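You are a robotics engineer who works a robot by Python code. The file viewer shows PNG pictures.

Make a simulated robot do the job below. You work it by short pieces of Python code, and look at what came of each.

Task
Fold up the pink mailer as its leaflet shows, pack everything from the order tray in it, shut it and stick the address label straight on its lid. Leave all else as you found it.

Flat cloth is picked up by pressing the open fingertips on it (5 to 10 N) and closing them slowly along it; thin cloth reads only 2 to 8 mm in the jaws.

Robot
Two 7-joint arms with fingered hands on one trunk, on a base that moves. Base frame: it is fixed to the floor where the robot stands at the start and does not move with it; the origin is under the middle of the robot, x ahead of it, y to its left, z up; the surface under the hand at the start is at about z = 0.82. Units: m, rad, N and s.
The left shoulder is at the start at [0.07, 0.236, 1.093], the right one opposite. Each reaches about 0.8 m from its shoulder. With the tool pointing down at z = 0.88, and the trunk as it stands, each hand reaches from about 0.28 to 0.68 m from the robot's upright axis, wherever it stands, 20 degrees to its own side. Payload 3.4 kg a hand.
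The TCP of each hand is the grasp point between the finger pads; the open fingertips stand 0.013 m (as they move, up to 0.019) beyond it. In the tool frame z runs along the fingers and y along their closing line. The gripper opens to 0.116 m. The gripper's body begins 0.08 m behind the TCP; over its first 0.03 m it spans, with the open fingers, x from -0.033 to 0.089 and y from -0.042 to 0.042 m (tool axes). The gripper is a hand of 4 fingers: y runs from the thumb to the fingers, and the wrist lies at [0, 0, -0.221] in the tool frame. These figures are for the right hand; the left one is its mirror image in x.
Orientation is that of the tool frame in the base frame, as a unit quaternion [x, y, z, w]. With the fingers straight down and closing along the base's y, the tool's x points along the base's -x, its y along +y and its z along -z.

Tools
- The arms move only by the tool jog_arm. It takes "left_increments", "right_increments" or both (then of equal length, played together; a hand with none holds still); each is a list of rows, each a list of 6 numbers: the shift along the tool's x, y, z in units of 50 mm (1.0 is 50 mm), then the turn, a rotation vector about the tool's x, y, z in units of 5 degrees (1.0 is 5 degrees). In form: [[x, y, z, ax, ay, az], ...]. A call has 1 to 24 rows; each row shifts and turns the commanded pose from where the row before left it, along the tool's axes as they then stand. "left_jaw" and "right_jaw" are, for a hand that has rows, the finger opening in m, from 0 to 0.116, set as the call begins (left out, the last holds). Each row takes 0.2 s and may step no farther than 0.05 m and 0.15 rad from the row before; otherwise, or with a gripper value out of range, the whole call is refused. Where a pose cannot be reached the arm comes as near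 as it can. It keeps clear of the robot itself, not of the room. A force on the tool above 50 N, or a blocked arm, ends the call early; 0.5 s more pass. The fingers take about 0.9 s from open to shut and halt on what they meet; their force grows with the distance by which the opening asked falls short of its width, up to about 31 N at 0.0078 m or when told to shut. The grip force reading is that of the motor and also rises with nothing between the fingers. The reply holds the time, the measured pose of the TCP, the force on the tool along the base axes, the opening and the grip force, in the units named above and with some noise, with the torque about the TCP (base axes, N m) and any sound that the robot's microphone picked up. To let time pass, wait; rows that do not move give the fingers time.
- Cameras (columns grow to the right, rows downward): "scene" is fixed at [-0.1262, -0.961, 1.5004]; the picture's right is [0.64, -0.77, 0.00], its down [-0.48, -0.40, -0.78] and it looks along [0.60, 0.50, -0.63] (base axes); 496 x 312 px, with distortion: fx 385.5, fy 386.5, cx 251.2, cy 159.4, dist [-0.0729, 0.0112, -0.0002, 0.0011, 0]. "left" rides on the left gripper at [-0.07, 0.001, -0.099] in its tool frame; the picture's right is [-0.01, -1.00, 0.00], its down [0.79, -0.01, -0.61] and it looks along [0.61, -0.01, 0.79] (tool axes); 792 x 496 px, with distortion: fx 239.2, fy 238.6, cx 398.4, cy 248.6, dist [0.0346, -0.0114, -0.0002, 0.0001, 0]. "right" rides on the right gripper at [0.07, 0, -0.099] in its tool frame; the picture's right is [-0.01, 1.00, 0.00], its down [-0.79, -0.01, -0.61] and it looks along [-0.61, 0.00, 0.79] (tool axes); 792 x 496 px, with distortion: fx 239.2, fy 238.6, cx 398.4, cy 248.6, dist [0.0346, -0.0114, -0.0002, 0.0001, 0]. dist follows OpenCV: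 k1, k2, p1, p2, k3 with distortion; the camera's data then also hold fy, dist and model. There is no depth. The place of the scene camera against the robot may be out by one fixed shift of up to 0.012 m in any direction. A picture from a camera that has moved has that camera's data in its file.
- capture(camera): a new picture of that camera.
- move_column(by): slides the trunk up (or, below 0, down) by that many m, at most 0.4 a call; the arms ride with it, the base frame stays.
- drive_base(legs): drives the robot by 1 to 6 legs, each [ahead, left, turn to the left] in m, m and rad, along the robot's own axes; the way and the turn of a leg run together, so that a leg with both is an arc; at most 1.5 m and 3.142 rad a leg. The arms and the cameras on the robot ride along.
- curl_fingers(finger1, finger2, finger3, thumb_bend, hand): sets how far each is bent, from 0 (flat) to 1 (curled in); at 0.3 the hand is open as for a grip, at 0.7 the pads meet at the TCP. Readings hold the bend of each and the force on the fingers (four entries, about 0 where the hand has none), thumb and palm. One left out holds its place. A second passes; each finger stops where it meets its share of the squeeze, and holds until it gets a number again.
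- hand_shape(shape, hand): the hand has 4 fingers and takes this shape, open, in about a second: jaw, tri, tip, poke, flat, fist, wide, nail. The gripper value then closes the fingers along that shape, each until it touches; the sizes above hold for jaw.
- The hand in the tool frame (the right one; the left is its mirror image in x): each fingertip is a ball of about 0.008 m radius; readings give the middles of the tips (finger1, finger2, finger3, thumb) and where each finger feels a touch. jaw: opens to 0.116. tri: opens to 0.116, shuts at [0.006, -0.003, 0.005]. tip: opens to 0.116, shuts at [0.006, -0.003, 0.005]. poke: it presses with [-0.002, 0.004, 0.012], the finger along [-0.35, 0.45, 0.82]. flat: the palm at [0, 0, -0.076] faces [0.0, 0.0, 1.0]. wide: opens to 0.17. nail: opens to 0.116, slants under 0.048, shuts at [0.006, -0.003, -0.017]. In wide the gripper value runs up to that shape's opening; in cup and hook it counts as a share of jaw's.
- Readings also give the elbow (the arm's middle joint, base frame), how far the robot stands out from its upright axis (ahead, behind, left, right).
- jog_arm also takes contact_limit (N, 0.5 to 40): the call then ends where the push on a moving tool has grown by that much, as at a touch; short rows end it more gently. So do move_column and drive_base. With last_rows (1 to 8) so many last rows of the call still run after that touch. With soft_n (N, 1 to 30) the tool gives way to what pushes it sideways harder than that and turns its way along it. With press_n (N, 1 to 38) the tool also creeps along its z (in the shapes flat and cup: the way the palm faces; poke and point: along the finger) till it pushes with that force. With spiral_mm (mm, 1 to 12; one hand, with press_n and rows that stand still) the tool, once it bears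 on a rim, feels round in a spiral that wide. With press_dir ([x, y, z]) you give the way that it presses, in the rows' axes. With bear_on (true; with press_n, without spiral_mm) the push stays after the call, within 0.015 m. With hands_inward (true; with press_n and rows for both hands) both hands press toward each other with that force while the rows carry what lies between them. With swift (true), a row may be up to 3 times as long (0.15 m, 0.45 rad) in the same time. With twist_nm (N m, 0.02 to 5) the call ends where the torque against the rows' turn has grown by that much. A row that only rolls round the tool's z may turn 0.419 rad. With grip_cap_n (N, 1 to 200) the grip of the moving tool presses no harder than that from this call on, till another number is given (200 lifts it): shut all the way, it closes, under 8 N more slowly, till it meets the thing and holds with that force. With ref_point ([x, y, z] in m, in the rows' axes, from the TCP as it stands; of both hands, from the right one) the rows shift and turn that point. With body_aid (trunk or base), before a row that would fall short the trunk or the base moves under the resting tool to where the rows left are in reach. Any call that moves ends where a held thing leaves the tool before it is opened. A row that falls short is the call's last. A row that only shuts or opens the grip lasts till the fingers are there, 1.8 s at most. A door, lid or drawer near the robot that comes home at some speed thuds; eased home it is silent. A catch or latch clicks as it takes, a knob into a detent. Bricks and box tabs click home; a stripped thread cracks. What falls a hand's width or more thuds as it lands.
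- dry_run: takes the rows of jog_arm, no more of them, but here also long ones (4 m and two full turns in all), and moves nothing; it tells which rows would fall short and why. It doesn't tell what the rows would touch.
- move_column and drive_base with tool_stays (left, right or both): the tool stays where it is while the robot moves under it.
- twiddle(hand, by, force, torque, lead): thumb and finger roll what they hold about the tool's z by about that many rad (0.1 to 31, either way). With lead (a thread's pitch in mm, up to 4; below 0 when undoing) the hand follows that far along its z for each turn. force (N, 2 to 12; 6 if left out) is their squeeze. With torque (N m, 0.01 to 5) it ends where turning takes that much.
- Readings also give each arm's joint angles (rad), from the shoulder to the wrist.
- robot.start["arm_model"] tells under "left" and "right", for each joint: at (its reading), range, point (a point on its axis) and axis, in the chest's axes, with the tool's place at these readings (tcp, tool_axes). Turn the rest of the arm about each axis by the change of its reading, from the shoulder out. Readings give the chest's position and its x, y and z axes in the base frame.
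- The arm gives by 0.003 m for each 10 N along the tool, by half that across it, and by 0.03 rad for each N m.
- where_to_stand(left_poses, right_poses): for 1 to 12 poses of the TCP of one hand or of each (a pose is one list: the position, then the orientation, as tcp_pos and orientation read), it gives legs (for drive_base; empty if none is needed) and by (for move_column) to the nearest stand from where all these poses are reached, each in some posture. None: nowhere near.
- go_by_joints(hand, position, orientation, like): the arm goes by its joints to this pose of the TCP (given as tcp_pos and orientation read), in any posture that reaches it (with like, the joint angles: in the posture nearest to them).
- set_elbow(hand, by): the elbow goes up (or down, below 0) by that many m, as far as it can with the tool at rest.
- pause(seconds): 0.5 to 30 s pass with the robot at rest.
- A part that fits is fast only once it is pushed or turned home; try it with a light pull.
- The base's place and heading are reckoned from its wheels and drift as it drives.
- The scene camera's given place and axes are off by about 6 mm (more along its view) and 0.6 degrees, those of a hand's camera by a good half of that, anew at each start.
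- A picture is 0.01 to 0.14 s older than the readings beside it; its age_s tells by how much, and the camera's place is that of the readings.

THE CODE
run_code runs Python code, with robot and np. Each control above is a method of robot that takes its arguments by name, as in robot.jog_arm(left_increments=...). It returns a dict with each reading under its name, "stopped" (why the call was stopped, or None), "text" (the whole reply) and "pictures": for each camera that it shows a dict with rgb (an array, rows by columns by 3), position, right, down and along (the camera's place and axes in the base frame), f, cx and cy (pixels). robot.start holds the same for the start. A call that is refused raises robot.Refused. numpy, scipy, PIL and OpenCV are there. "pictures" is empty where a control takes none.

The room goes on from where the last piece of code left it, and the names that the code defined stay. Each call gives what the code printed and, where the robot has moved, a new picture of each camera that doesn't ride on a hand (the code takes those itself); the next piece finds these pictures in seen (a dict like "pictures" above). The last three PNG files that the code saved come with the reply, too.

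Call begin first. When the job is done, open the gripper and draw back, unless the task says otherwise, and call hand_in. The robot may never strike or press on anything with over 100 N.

Request:
begin()

```text
The code runs in /workdir/runs/start0.
clock: 0.0
left_tcp_pos: [0.4098, -0.0353, 1.1124]
left_orientation: [0.001, 1.0, 0.002, 0.0]
left_ft_force: [-0.1, -0.2, 0.2]
left_moment: [-0.01, -0.04, -0.04]
left_grip_width: 0.1158
left_grip_force: 0.0
left_shape: jaw
left_bend: [0.3, 0.3, 0.3, 0.3]
left_finger forces: [0.0, 0.2, 0.1, 0.0, 0.0, 0.0]
left_fingertips: [[-0.0186, 0.0658, 0.0048], [0.0194, 0.0669, 0.0051], [0.0193, -0.0664, 0.0055], [-0.019, -0.0653, 0.0044]]
left_joint angles: [1.93, 0.063, -1.223, 1.299, -1.297, 2.005, -0.211]
left_elbow: [0.3261, 0.227, 1.1977]
right_tcp_pos: [0.3145, -0.3551, 1.1174]
right_orientation: [0.0, 1.0, 0.0, -0.001]
right_ft_force: [0.1, 1.2, -0.1]
right_moment: [0.0, 0.02, -0.03]
right_grip_width: 0.1159
right_grip_force: 0.0
right_shape: jaw
right_bend: [0.3, 0.3, 0.3, 0.3]
right_finger forces: [0.0, 0.0, 0.1, 0.0, 0.1, 0.1]
right_fingertips: [[0.0192, 0.067, 0.0049], [-0.0191, 0.0649, 0.0051], [-0.019, -0.0661, 0.0054], [0.0193, -0.0663, 0.0047]]
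right_joint angles: [0.344, 2.117, 0.213, 1.981, -0.836, 1.836, 2.046]
right_elbow: [0.0463, -0.4697, 1.2412]
trunk travel left (down, up): [-0.6, 0.34]
robot x, y, heading: [-0.0021, 0.0027, 0.002]
stands out: [0.505, 0.263, 0.298, 0.545]
chest position: [0.0023, -0.0017, 1.0933]
chest axes: [[1.0, 0.0, -0.002], [0.0, 1.0, 0.0015], [0.002, -0.0015, 1.0]]
at 0 s; pictures: scene
```

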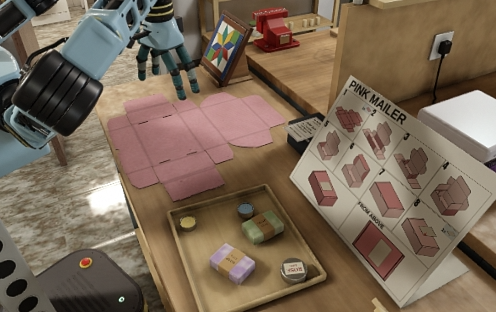

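```python
from PIL import Image
import cv2, json
print(robot.start.keys())
print(robot.start['text'])
print(robot.start['arm_model'])
def save(name, rgb, scale=1):
    im=Image.fromarray(rgb)
    if scale!=1: im=im.resize((int(im.width*scale),int(im.height*scale)),Image.LANCZOS)
    im.save(name)
P={}
for c in ['scene','left','right']:
    r=robot.capture(camera=c)
    P[c]=r['pictures'][c]
    print({k:v for k,v in P[c].items() if k!='rgb'})
save('scene.png',P['scene']['rgb'],3)
save('left.png',P['left']['rgb'],2)
save('right.png',P['right']['rgb'],2)
```

```text
dict_keys(['stopped', 'text', 'clock', 'left_tcp_pos', 'left_orientation', 'left_ft_force', 'left_moment', 'left_grip_width', 'left_grip_force', 'left_shape', 'left_bend', 'left_finger forces', 'left_fingertips', 'left_joint angles', 'left_elbow', 'right_tcp_pos', 'right_orientation', 'right_ft_force', 'right_moment', 'right_grip_width', 'right_grip_force', 'right_shape', 'right_bend', 'right_finger forces', 'right_fingertips', 'right_joint angles', 'right_elbow', 'trunk travel left (down, up)', 'robot x, y, heading', 'stands out', 'chest position', 'chest axes', 'pictures', 'arm_model'])
clock: 0.0
left_tcp_pos: [0.4098, -0.0353, 1.1124]
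left_orientation: [0.001, 1.0, 0.002, 0.0]
left_ft_force: [-0.1, -0.2, 0.2]
left_moment: [-0.01, -0.04, -0.04]
left_grip_width: 0.1158
left_grip_force: 0.0
left_shape: jaw
left_bend: [0.3, 0.3, 0.3, 0.3]
left_finger forces: [0.0, 0.2, 0.1, 0.0, 0.0, 0.0]
left_fingertips: [[-0.0186, 0.0658, 0.0048], [0.0194, 0.0669, 0.0051], [0.0193, -0.0664, 0.0055], [-0.019, -0.0653, 0.0044]]
left_joint angles: [1.93, 0.063, -1.223, 1.299, -1.297, 2.005, -0.211]
left_elbow: [0.3261, 0.227, 1.1977]
right_tcp_pos: [0.3145, -0.3551, 1.1174]
right_orientation: [0.0, 1.0, 0.0, -0.001]
right_ft_force: [0.1, 1.2, -0.1]
right_moment: [0.0, 0.02, -0.03]
right_grip_width: 0.1159
right_grip_force: 0.0
right_shape: jaw
right_bend: [0.3, 0.3, 0.3, 0.3]
right_finger forces: [0.0, 0.0, 0.1, 0.0, 0.1, 0.1]
right_fingertips: [[0.0192, 0.067, 0.0049], [-0.0191, 0.0649, 0.0051], [-0.019, -0.0661, 0.0054], [0.0193, -0.0663, 0.0047]]
right_joint angles: [0.344, 2.117, 0.213, 1.981, -0.836, 1.836, 2.046]
right_elbow: [0.0463, -0.4697, 1.2412]
trunk travel left (down, up): [-0.6, 0.34]
robot x, y, heading: [-0.0021, 0.0027, 0.002]
stands out: [0.505, 0.263, 0.298, 0.545]
chest position: [0.0023, -0.0017, 1.0933]
chest axes: [[1.0, 0.0, -0.002], [0.0, 1.0, 0.0015], [0.002, -0.0015, 1.0]]
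{'left': {'at': [1.93068, 0.06248, -1.22295, 1.29765, -1.29678, 2.00573, -0.21118], 'range': [[-1.15192, 2.96706], [-0.40143, 2.56563], [-2.56563, 2.56563], [0.03491, 2.51327], [-2.86234, 2.86234], [-2.00713, 2.00713], [-3.00197, 3.00197]], 'point': [[0.0678, 0.1708, 0.0], [0.0678, 0.2377, -0.0001], [0.1444, 0.2429, 0.0289], [0.3212, 0.228, 0.1063], [0.3657, 0.1509, 0.1545], [0.4046, -0.0319, 0.2419], [0.4048, -0.032, 0.1869]], 'axis': [[0.0, -1.0, 0.0015], [-0.354, 0.0014, 0.9352], [-0.9334, -0.0629, -0.3532], [0.3527, -0.3415, -0.8712], [-0.1884, 0.8861, -0.4236], [0.9778, 0.2094, 0.0031], [-0.0036, 0.0018, 1.0]], 'slides': [False, False, False, False, False, False, False], 'tcp': [0.4054, -0.0323, 0.0205], 'tool_axes': [[-1.0, 0.0002, -0.0036], [0.0002, 1.0, -0.0018], [0.0036, -0.0018, -1.0]]}, 'right': {'at': [0.34313, 2.11674, 0.2138, 1.9813, -0.83584, 1.83626, 2.04587], 'range': [[-1.15192, 2.96706], [-0.40143, 2.56563], [-2.56563, 2.56563], [0.03491, 2.51327], [-2.86234, 2.86234], [-2.00713, 2.00713], [-3.00197, 3.00197]], 'point': [[0.0678, -0.1676, 0.0005], [0.0678, -0.2345, 0.0006], [0.0533, -0.3045, 0.0408], [0.0443, -0.4648, 0.1489], [0.1327, -0.4431, 0.1932], [0.3096, -0.3517, 0.2477], [0.3098, -0.3519, 0.1927]], 'axis': [[0.0, -1.0, 0.0015], [-0.941, -0.0005, -0.3384], [-0.1757, -0.8539, 0.4899], [-0.4822, 0.5085, 0.7134], [0.8571, 0.4424, 0.264], [-0.4579, 0.889, -0.0032], [0.003, -0.0021, -1.0]], 'slides': [False, False, False, False, False, False, False], 'tcp': [0.3103, -0.3522, 0.0262], 'tool_axes': [[-1.0, -0.0007, -0.003], [-0.0007, 1.0, -0.0021], [0.003, -0.0021, -1.0]]}}
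{'position': array([-0.1262, -0.961 ,  1.5004]), 'right': array([ 0.6392, -0.769 ,  0.    ]), 'down': array([-0.4836, -0.402 , -0.7775]), 'along': array([ 0.5979,  0.497 , -0.6288]), 'f': 385.5, 'cx': 251.2, 'cy': 159.4, 'fy': 386.5, 'dist': array([-0.0729,  0.0112, -0.0002,  0.0011,  0.    ]), 'model': 'radial', 'age_s': 0.015}
{'position': array([ 0.48  , -0.0354,  1.2109]), 'right': array([ 9.3e-03, -1.0e+00,  6.0e-04]), 'down': array([-0.7949, -0.007 ,  0.6067]), 'along': array([-0.6066, -0.0061, -0.795 ]), 'f': 239.2, 'cx': 398.4, 'cy': 248.6, 'fy': 238.6, 'dist': array([ 0.0346, -0.0114, -0.0002,  0.0001,  0.    ]), 'model': 'radial', 'age_s': 0.016}
{'position': array([ 0.2446, -0.3544,  1.2169]), 'right': array([0.0059, 1.    , 0.0014]), 'down': array([ 0.7958, -0.0055,  0.6056]), 'along': array([ 0.6056, -0.0025, -0.7957]), 'f': 239.2, 'cx': 398.4, 'cy': 248.6, 'fy': 238.6, 'dist': array([ 0.0346, -0.0114, -0.0002,  0.0001,  0.    ]), 'model': 'radial', 'age_s': 0.021}
at 0 s; pictures: scene.png, left.png, right.png
```

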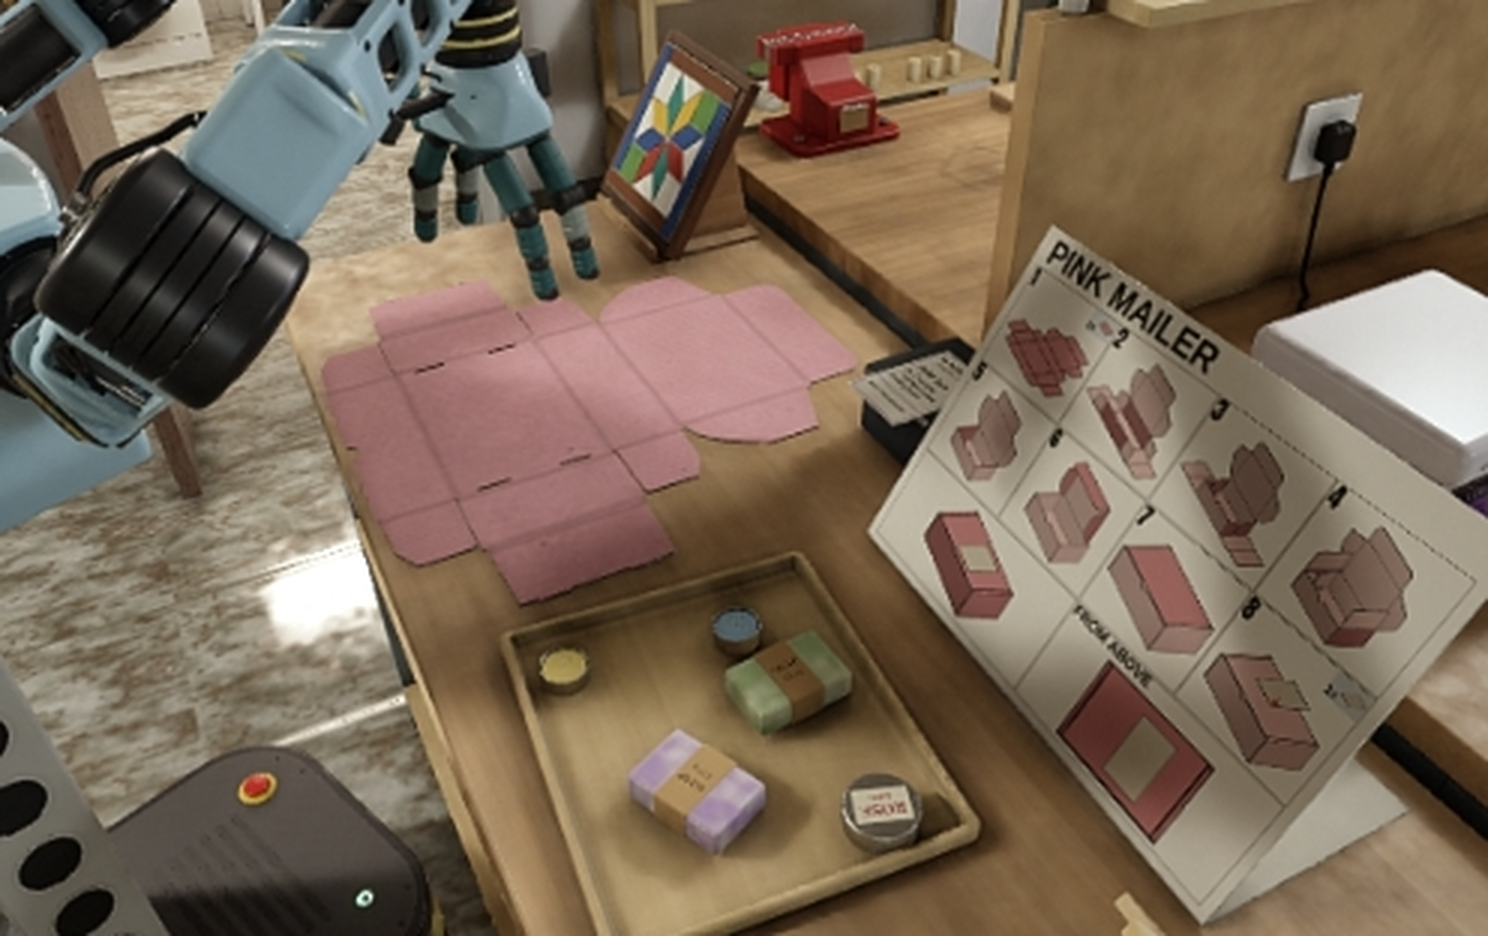

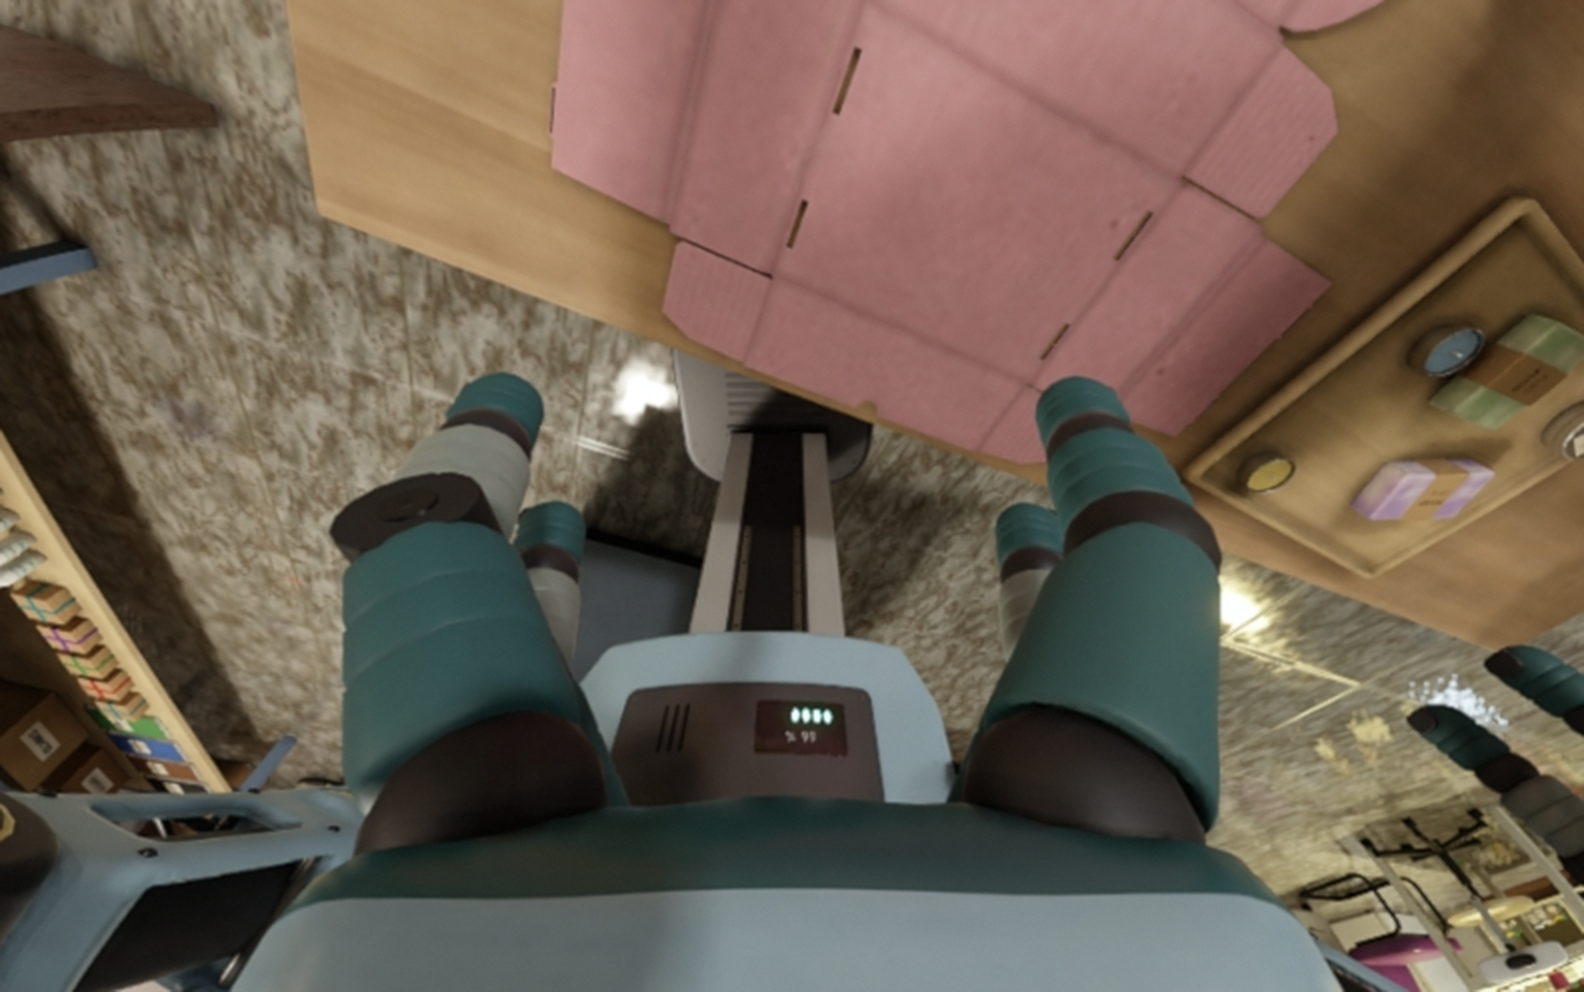

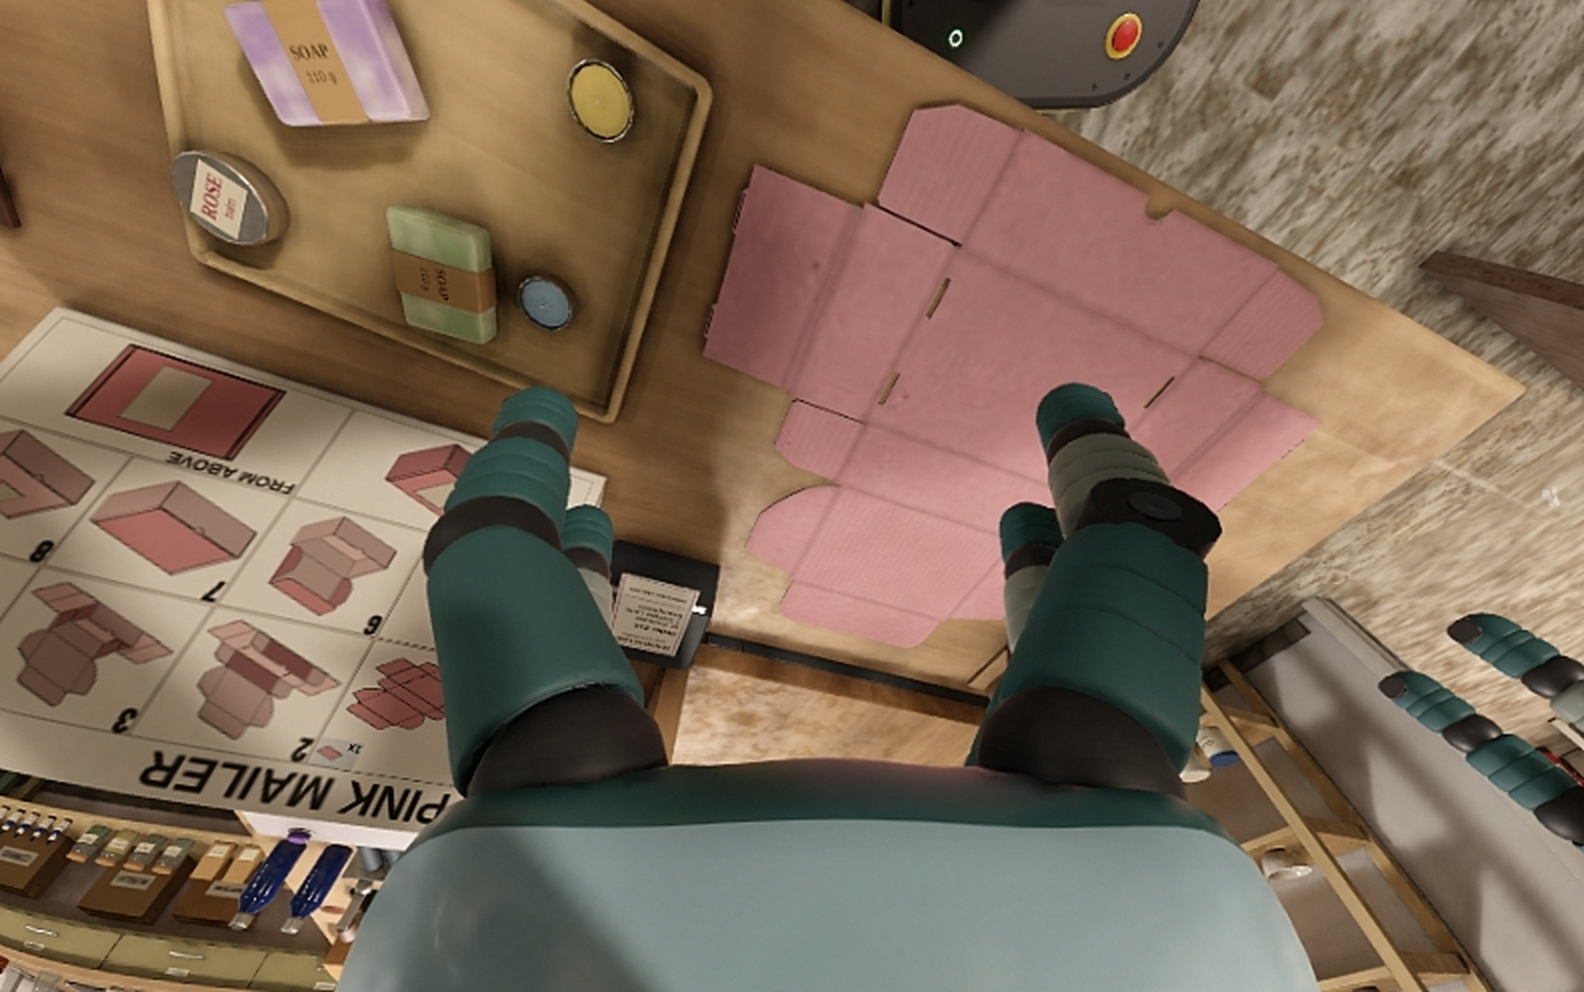

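```python
from scipy.spatial.transform import Rotation as Rot, Slerp
import time
np.set_printoptions(precision=4,suppress=True,linewidth=150)
def Kd(p):
    K=np.array([[p['f'],0,p['cx']],[0,p.get('fy',p['f']),p['cy']],[0,0,1.]])
    return K,np.array(p['dist'],float)
def camR(p):
    M=np.array([p['right'],p['down'],p['along']],float)
    u,s,vt=np.linalg.svd(M); return u@vt
def proj(p,X):
    X=np.atleast_2d(np.array(X,float))
    c=(X-p['position'])@camR(p).T
    K,d=Kd(p)
    z=np.where(c[:,2]>1e-4,c[:,2],np.nan)
    x=c[:,0]/z;y=c[:,1]/z
    r2=x*x+y*y
    r2=np.where(r2>4.5,np.nan,r2)
    rad=1+d[0]*r2+d[1]*r2*r2+d[4]*r2**3
    xd=x*rad+2*d[2]*x*y+d[3]*(r2+2*x*x)
    yd=y*rad+d[2]*(r2+2*y*y)+2*d[3]*x*y
    return np.stack([K[0,0]*xd+K[0,2],K[1,1]*yd+K[1,2]],1)
def ray(p,uv):
    uv=np.atleast_2d(np.array(uv,float))
    K,d=Kd(p)
    n=cv2.undistortPointsIter(uv.reshape(-1,1,2),K,d,None,None,(cv2.TERM_CRITERIA_COUNT|cv2.TERM_CRITERIA_EPS,50,1e-9)).reshape(-1,2)
    v=np.c_[n,np.ones(len(n))]@camR(p)
    return v/np.linalg.norm(v,axis=1)[:,None]
def onz(p,uv,z):
    v=ray(p,uv); t=(z-p['position'][2])/v[:,2]
    return p['position']+v*t[:,None]
def tri(ps,uvs):
    A=np.zeros((3,3));b=np.zeros(3);vs=[]
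    for p,uv in zip(ps,uvs):
        v=ray(p,uv)[0];M=np.eye(3)-np.outer(v,v);A+=M;b+=M@p['position'];vs.append(M)
    X=np.linalg.solve(A,b)
    return X,[np.linalg.norm(M@(X-p['position'])) for M,p in zip(vs,ps)]
def rectify(p,O,ex,ey,W,H,res):
    # O top-left, ex to the right, ey down
    u,v=np.meshgrid(np.arange(W),np.arange(H))
    X=np.array(O)+(u.reshape(-1,1)*res)*np.array(ex)+(v.reshape(-1,1)*res)*np.array(ey)
    uv=np.nan_to_num(proj(p,X),nan=-100).astype(np.float32).reshape(H,W,2)
    return cv2.remap(p['rgb'],uv[...,0],uv[...,1],cv2.INTER_CUBIC)
def top(p,z,x0=0.1,x1=0.9,y0=-0.8,y1=0.3,res=0.001,grid=0.1):
    W=int((y1-y0)/res);H=int((x1-x0)/res)
    im=rectify(p,[x1,y1,z],[0,-1,0],[-1,0,0],W,H,res).copy()
    if grid:
        for x in np.arange(np.ceil(x0/grid-1e-6)*grid,x1+1e-6,grid):
            r=int(round((x1-x)/res)); 
            ov=im.copy();cv2.line(ov,(0,r),(W,r),(0,255,255),1); im=cv2.addWeighted(ov,0.35,im,0.65,0)
            cv2.putText(im,'%.2f'%x,(2,r-2),0,0.45,(255,255,0),1)
        for y in np.arange(np.ceil(y0/grid-1e-6)*grid,y1+1e-6,grid):
            c=int(round((y1-y)/res))
            ov=im.copy();cv2.line(ov,(c,0),(c,H),(0,255,255),1); im=cv2.addWeighted(ov,0.35,im,0.65,0)
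            cv2.putText(im,'%.2f'%y,(c+2,12),0,0.45,(255,255,0),1)
    return im
save('t_scene.png',top(P['scene'],0.82))
save('t_left.png',top(P['left'],0.82))
save('t_right.png',top(P['right'],0.82))
```

```text
at 0 s; pictures: t_scene.png, t_left.png, t_right.png
```

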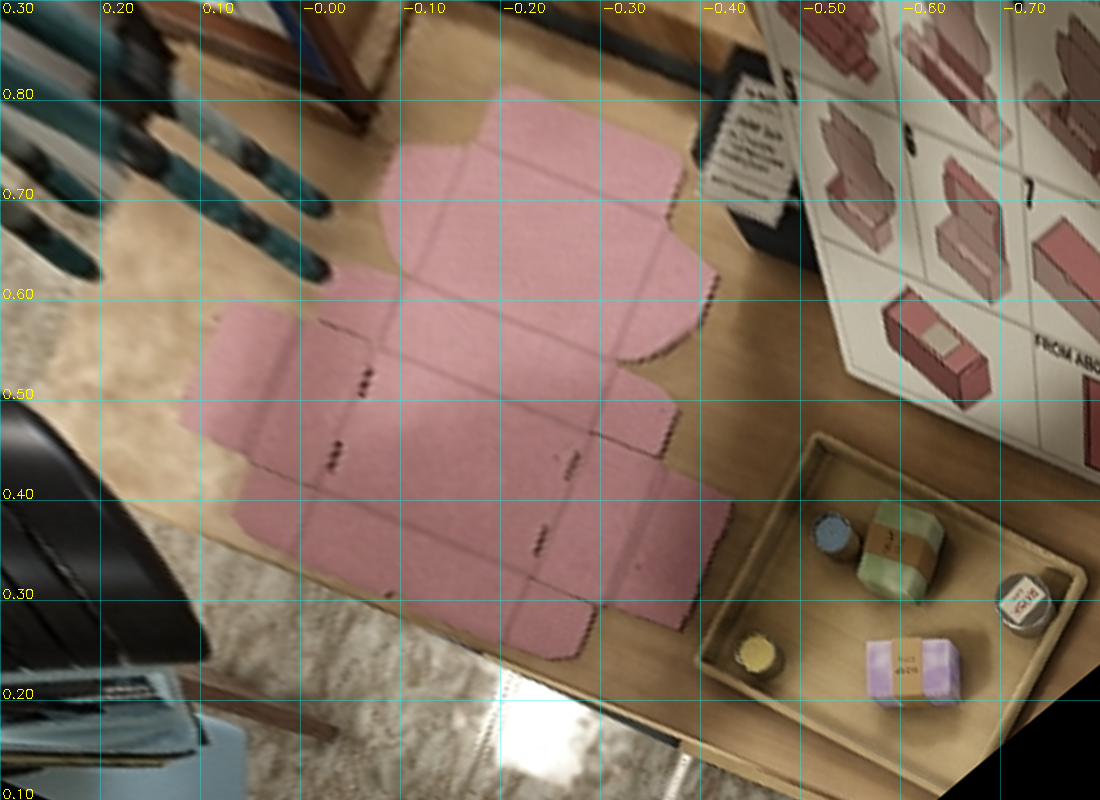

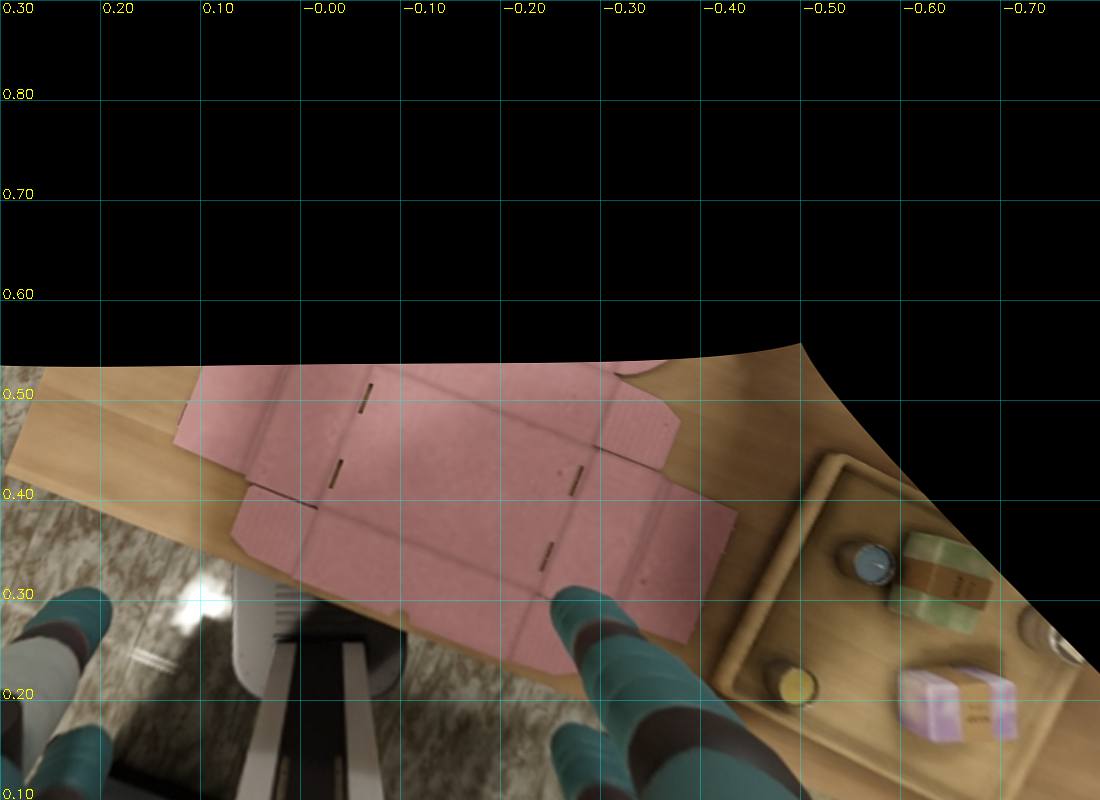

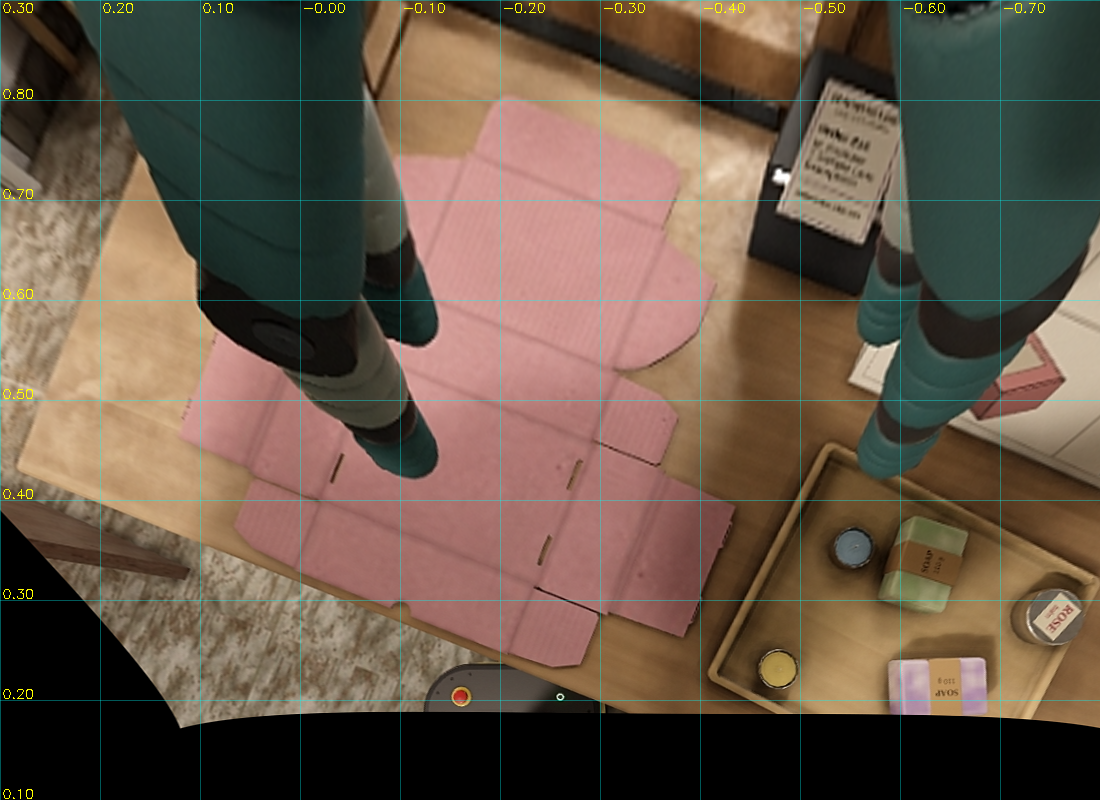

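```python
S=dict(robot.start)
def upd(r):
    for k,v in r.items():
        if k not in('pictures',): S[k]=v
    return r
def pose(h):
    return np.array(S[h+'_tcp_pos'],float), Rot.from_quat(S[h+'_orientation'])
def cap(c):
    r=robot.capture(camera=c); 
    return r['pictures'][c]
r=robot.capture(camera='scene'); print(r['text']); print(r.keys())
# leaflet corners
sc=P['scene'];rt=P['right']
print(tri([sc,rt],[(868/3,533/3),(603/2,476/2)]))
print(tri([sc,rt],[(1205/3,920/3),(60/2,308/2)]))
print(onz(sc,[(868/3,533/3),(1205/3,920/3)],0.82))
print(tri([sc,rt],[(1337/3,493/3),(42/2,551/2)]))
print(tri([sc,rt],[(1218/3,410/3),(125/2,720/2)]))
print(tri([sc,rt],[(1122/3,337/3),(302/2,749/2)]))
print(tri([sc,rt],[(1252/3,610/3),(42/2,551/2)]))
```

```text
taken
dict_keys(['stopped', 'text', 'taken', 'pictures'])
(array([ 0.5218, -0.551 ,  0.8205]), [np.float64(0.0029902114677602953), np.float64(0.0029902114677601297)])
(array([ 0.3558, -0.9357,  0.8218]), [np.float64(0.0017040365908175857), np.float64(0.0017040365908175621)])
[[ 0.5263 -0.5502  0.82  ]
 [ 0.3591 -0.9359  0.82  ]]
(array([ 0.5027, -0.8858,  1.0075]), [np.float64(0.04627962380279528), np.float64(0.046279623802795225)])
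(array([ 0.5562, -0.8001,  1.0499]), [np.float64(0.0015412095501944395), np.float64(0.0015412095501942207)])
(array([ 0.5988, -0.7089,  1.0492]), [np.float64(0.0023396907428029057), np.float64(0.0023396907428027947)])
(array([ 0.4754, -0.8766,  0.9726]), [np.float64(0.001183595436588255), np.float64(0.0011835954365883561)])
at 0 s; pictures: none, as the robot has not moved
```

```python
def rows_between(p0,R0,p1,R1,step=0.03,astep=0.12,n=None):
    ang=(R0.inv()*R1).magnitude(); d=np.linalg.norm(p1-p0)
    if n is None: n=max(1,int(np.ceil(max(d/step,ang/astep))))
    sl=Slerp([0,1],Rot.concatenate([R0,R1]))
    return [(p0+(p1-p0)*(i+1)/n, sl((i+1)/n)) for i in range(n)]
def to_rows(p0,R0,poses):
    rows=[];p,R=p0,R0
    for q,Q in poses:
        d=R.inv().apply(q-p)/0.05
        a=(R.inv()*Q).as_rotvec()/np.deg2rad(5)
        rows.append([float(x) for x in np.r_[d,a]]);p,R=q,Q
    return rows
def frame(z,y=None,x=None):
    z=np.array(z,float);z/=np.linalg.norm(z)
    if y is not None:
        y=np.array(y,float);y=y-z*(y@z);y/=np.linalg.norm(y);x=np.cross(y,z)
    else:
        x=np.array(x,float);x=x-z*(x@z);x/=np.linalg.norm(x);y=np.cross(z,x)
    return Rot.from_matrix(np.c_[x,y,z])
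def brief(h=None):
    for k in ([h] if h else ['left','right']):
        print(k,'pos',np.array(S[k+'_tcp_pos']),'q',np.array(S[k+'_orientation']),'F',S[k+'_ft_force'],'w',S[k+'_grip_width'],'gf',S[k+'_grip_force'],'ff',S[k+'_finger forces'],'J',np.round(S[k+'_joint angles'],2))
def dry(h,p1,R1):
    p0,R0=pose(h)
    rows=to_rows(p0,R0,rows_between(p0,R0,np.array(p1,float),R1,n=12))
    r=robot.dry_run(**{h+'_increments':rows}); return r['text']
b=np.array([0.918,-0.397,0]); e=np.array([-0.397,-0.918,0])
nL=-b*np.sin(np.pi/3)+np.array([0,0,.5]); upL=b*.5+np.array([0,0,np.sin(np.pi/3)])
cL=np.array([0.4405,-0.7435,0.821])+0.16*upL
# tool: z toward leaflet, camera (tool +x) on the lower/robot side as it now is
R1=frame(-nL+0.25*(-upL),x=-upL)
p1=cL+0.16*nL+0.04*upL
print(p1,R1.as_quat())
print(dry('right',p1,R1))
R2=frame(-nL+0.15*(upL),x=upL)
print(dry('right',p1,R2))
```

```text
[ 0.4051 -0.7282  1.0742] [ 0.1866  0.9015 -0.0791  0.3824]
every row is in reach
right fingertips at the last pose, as now bent (base frame): [[0.422, -0.663, 1.058], [0.446, -0.673, 1.085], [0.394, -0.795, 1.085], [0.37, -0.784, 1.058]]
every row is in reach
right fingertips at the last pose, as now bent (base frame): [[0.389, -0.793, 1.091], [0.377, -0.787, 1.055], [0.429, -0.666, 1.055], [0.442, -0.671, 1.091]]
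at 0 s; pictures: scene
```

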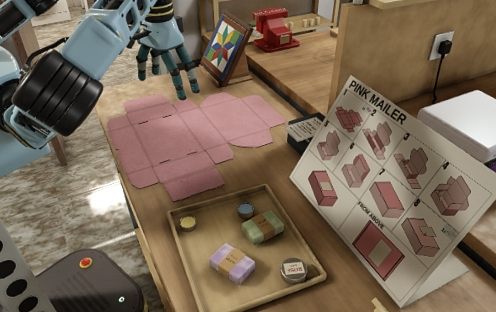

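```python
def jog(**kw):
    r=robot.jog_arm(**kw); upd(r)
    if r['stopped']: print('STOPPED:',r['stopped'])
    for line in r['text'].split('\n'):
        key=line.split(':')[0]
        if key not in KNOWN and line.strip(): print('  >>',line)
    return r
KNOWN=set(robot.start.keys())
def path(h,poses,jaw=None,start=None,**kw):
    p0,R0=start if start else pose(h)
    rows=to_rows(p0,R0,poses); r=None
    for i in range(0,len(rows),24):
        a={h+'_increments':rows[i:i+24]}
        if jaw is not None: a[h+'_jaw']=jaw
        r=jog(**a,**kw)
        if r['stopped']: break
    return r
def goto(h,p1,R1=None,step=0.03,astep=0.12,jaw=None,**kw):
    p0,R0=pose(h)
    if R1 is None: R1=R0
    return path(h,rows_between(p0,R0,np.array(p1,float),R1,step,astep),jaw=jaw,**kw)
r=goto('right',p1,R1); print(r['text'])
pl=cap('right')
def leaf(p,res=0.0003):
    O=np.array([0.524,-0.551,0.821])+0.33*upL-0.01*e
    return rectify(p,O,e,-upL,int(0.44/res),int(0.34/res),res)
save('a.png',pl['rgb'][::-1,::-1],2); save('b.png',leaf(pl))
```

```text
>> right joints allow a turn about the tool's z of: [1.571, -4.363]
clock: 3.3
left_tcp_pos: [0.4098, -0.035, 1.1128]
left_orientation: [0.001, 1.0, 0.002, -0.001]
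left_ft_force: [-0.2, 0.0, 0.0]
left_moment: [0.0, 0.01, 0.02]
left_grip_width: 0.1158
left_grip_force: 0.1
left_shape: jaw
left_bend: [0.3, 0.3, 0.3, 0.3]
left_finger forces: [0.0, 0.0, 0.0, 0.0, 0.1, 0.0]
left_fingertips: [[-0.0186, 0.0658, 0.0048], [0.0194, 0.0669, 0.0051], [0.0193, -0.0664, 0.0055], [-0.019, -0.0653, 0.0044]]
left_joint angles: [1.93, 0.066, -1.223, 1.3, -1.297, 2.007, -0.211]
left_elbow: [0.3272, 0.2276, 1.2021]
right_tcp_pos: [0.4058, -0.7288, 1.0748]
right_orientation: [0.185, 0.903, -0.078, 0.381]
right_ft_force: [-0.8, 0.7, -0.1]
right_moment: [0.02, 0.01, -0.02]
right_grip_width: 0.1159
right_grip_force: 0.2
right_shape: jaw
right_bend: [0.3, 0.3, 0.3, 0.3]
right_finger forces: [0.1, 0.1, 0.1, 0.0, 0.0, 0.0]
right_fingertips: [[0.0192, 0.067, 0.0049], [-0.0191, 0.0649, 0.0051], [-0.019, -0.0661, 0.0054], [0.0193, -0.0663, 0.0047]]
right_joint angles: [0.967, 1.957, -0.813, 1.353, -1.314, 1.0, 1.457]
right_elbow: [0.0111, -0.498, 1.1569]
right joints allow a turn about the tool's z of: [1.571, -4.363]
trunk travel left (down, up): [-0.6, 0.34]
robot x, y, heading: [-0.0021, 0.0027, 0.002]
stands out: [0.506, 0.263, 0.297, 0.808]
chest position: [0.002, -0.0018, 1.0944]
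chest axes: [[1.0, 0.0, -0.0018], [0.0, 1.0, 0.0021], [0.0018, -0.0021, 1.0]]
at 3 s; pictures: scene, a.png, b.png
```

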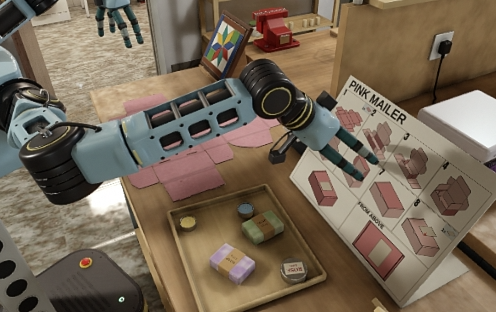

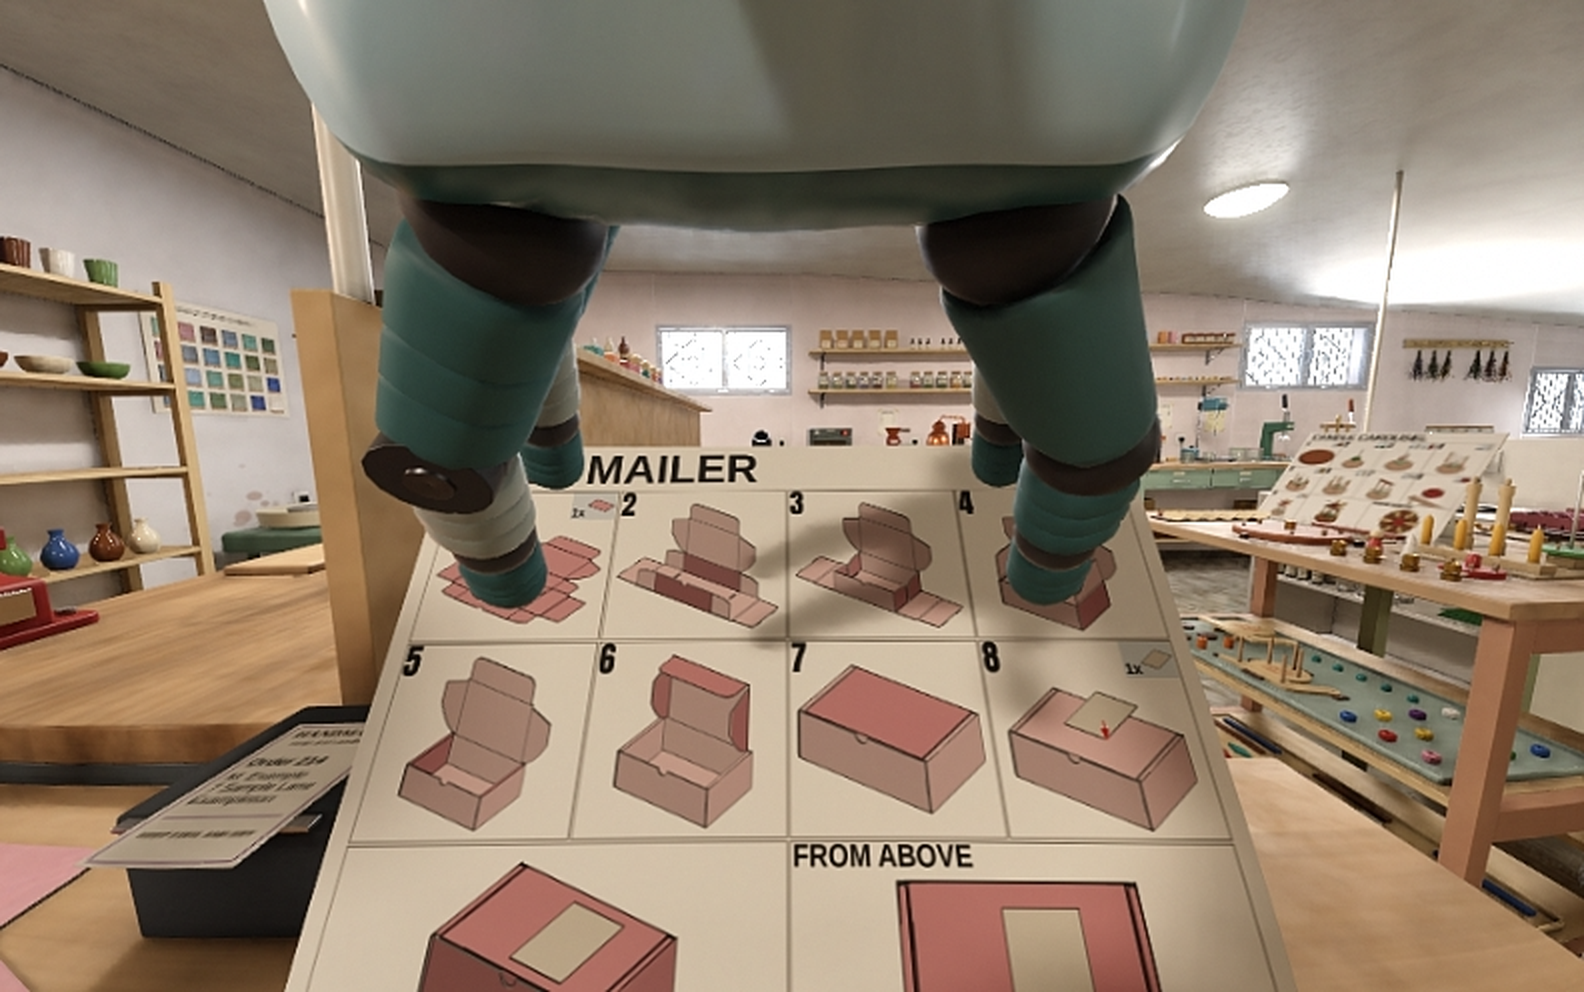

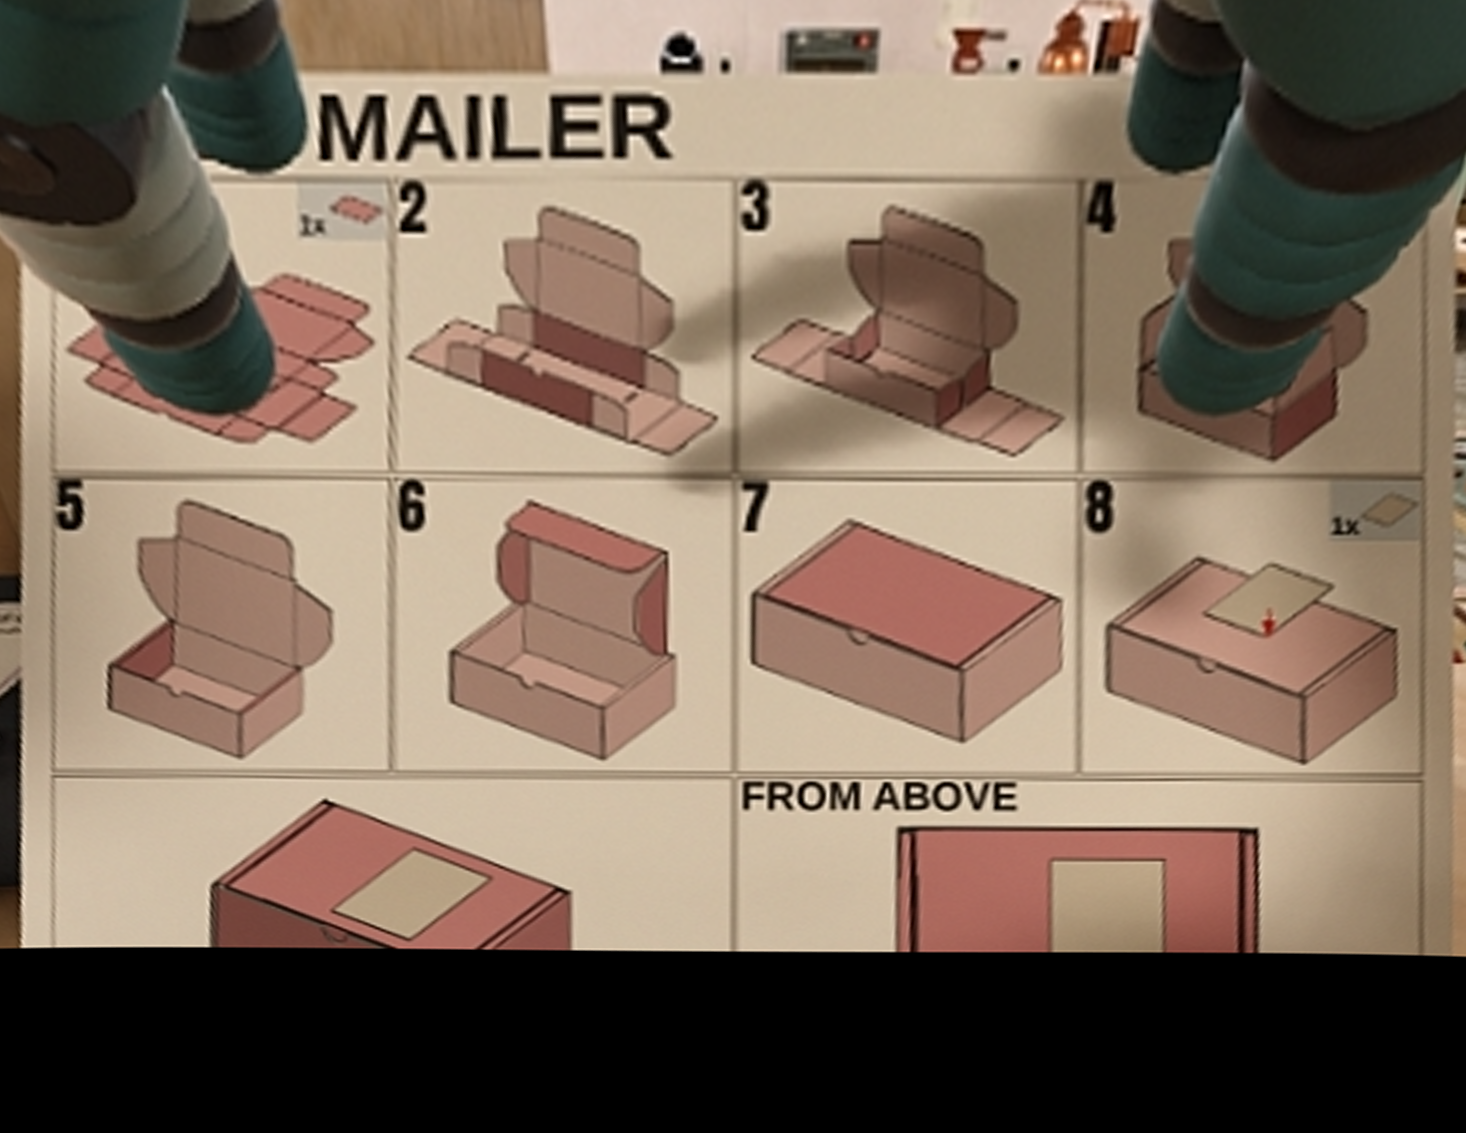

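```python
KNOWN|={'right joints allow a turn about the tool\'s z of','left joints allow a turn about the tool\'s z of'}
R2=frame(-nL+0.5*(-upL),x=-upL)
goto('right',cL+0.15*nL-0.03*upL+0.05*e,R2)
pl2=cap('right')
save('a.png',leaf(pl2))
goto('right',cL+0.10*nL+0.08*upL+0.13*e,R1)
pl3=cap('right')
save('b.png',leaf(pl3))
goto('right',cL+0.12*nL+0.08*upL-0.13*e,R1)
pl4=cap('right')
save('c.png',leaf(pl4))
```

```text
>> right hand out of reach, approached as far as the arm can: row 3 (row 3: the arm is stretched; short by 0.004 m and 0.0 rad)
at 9 s; pictures: scene, a.png, b.png, c.png
```

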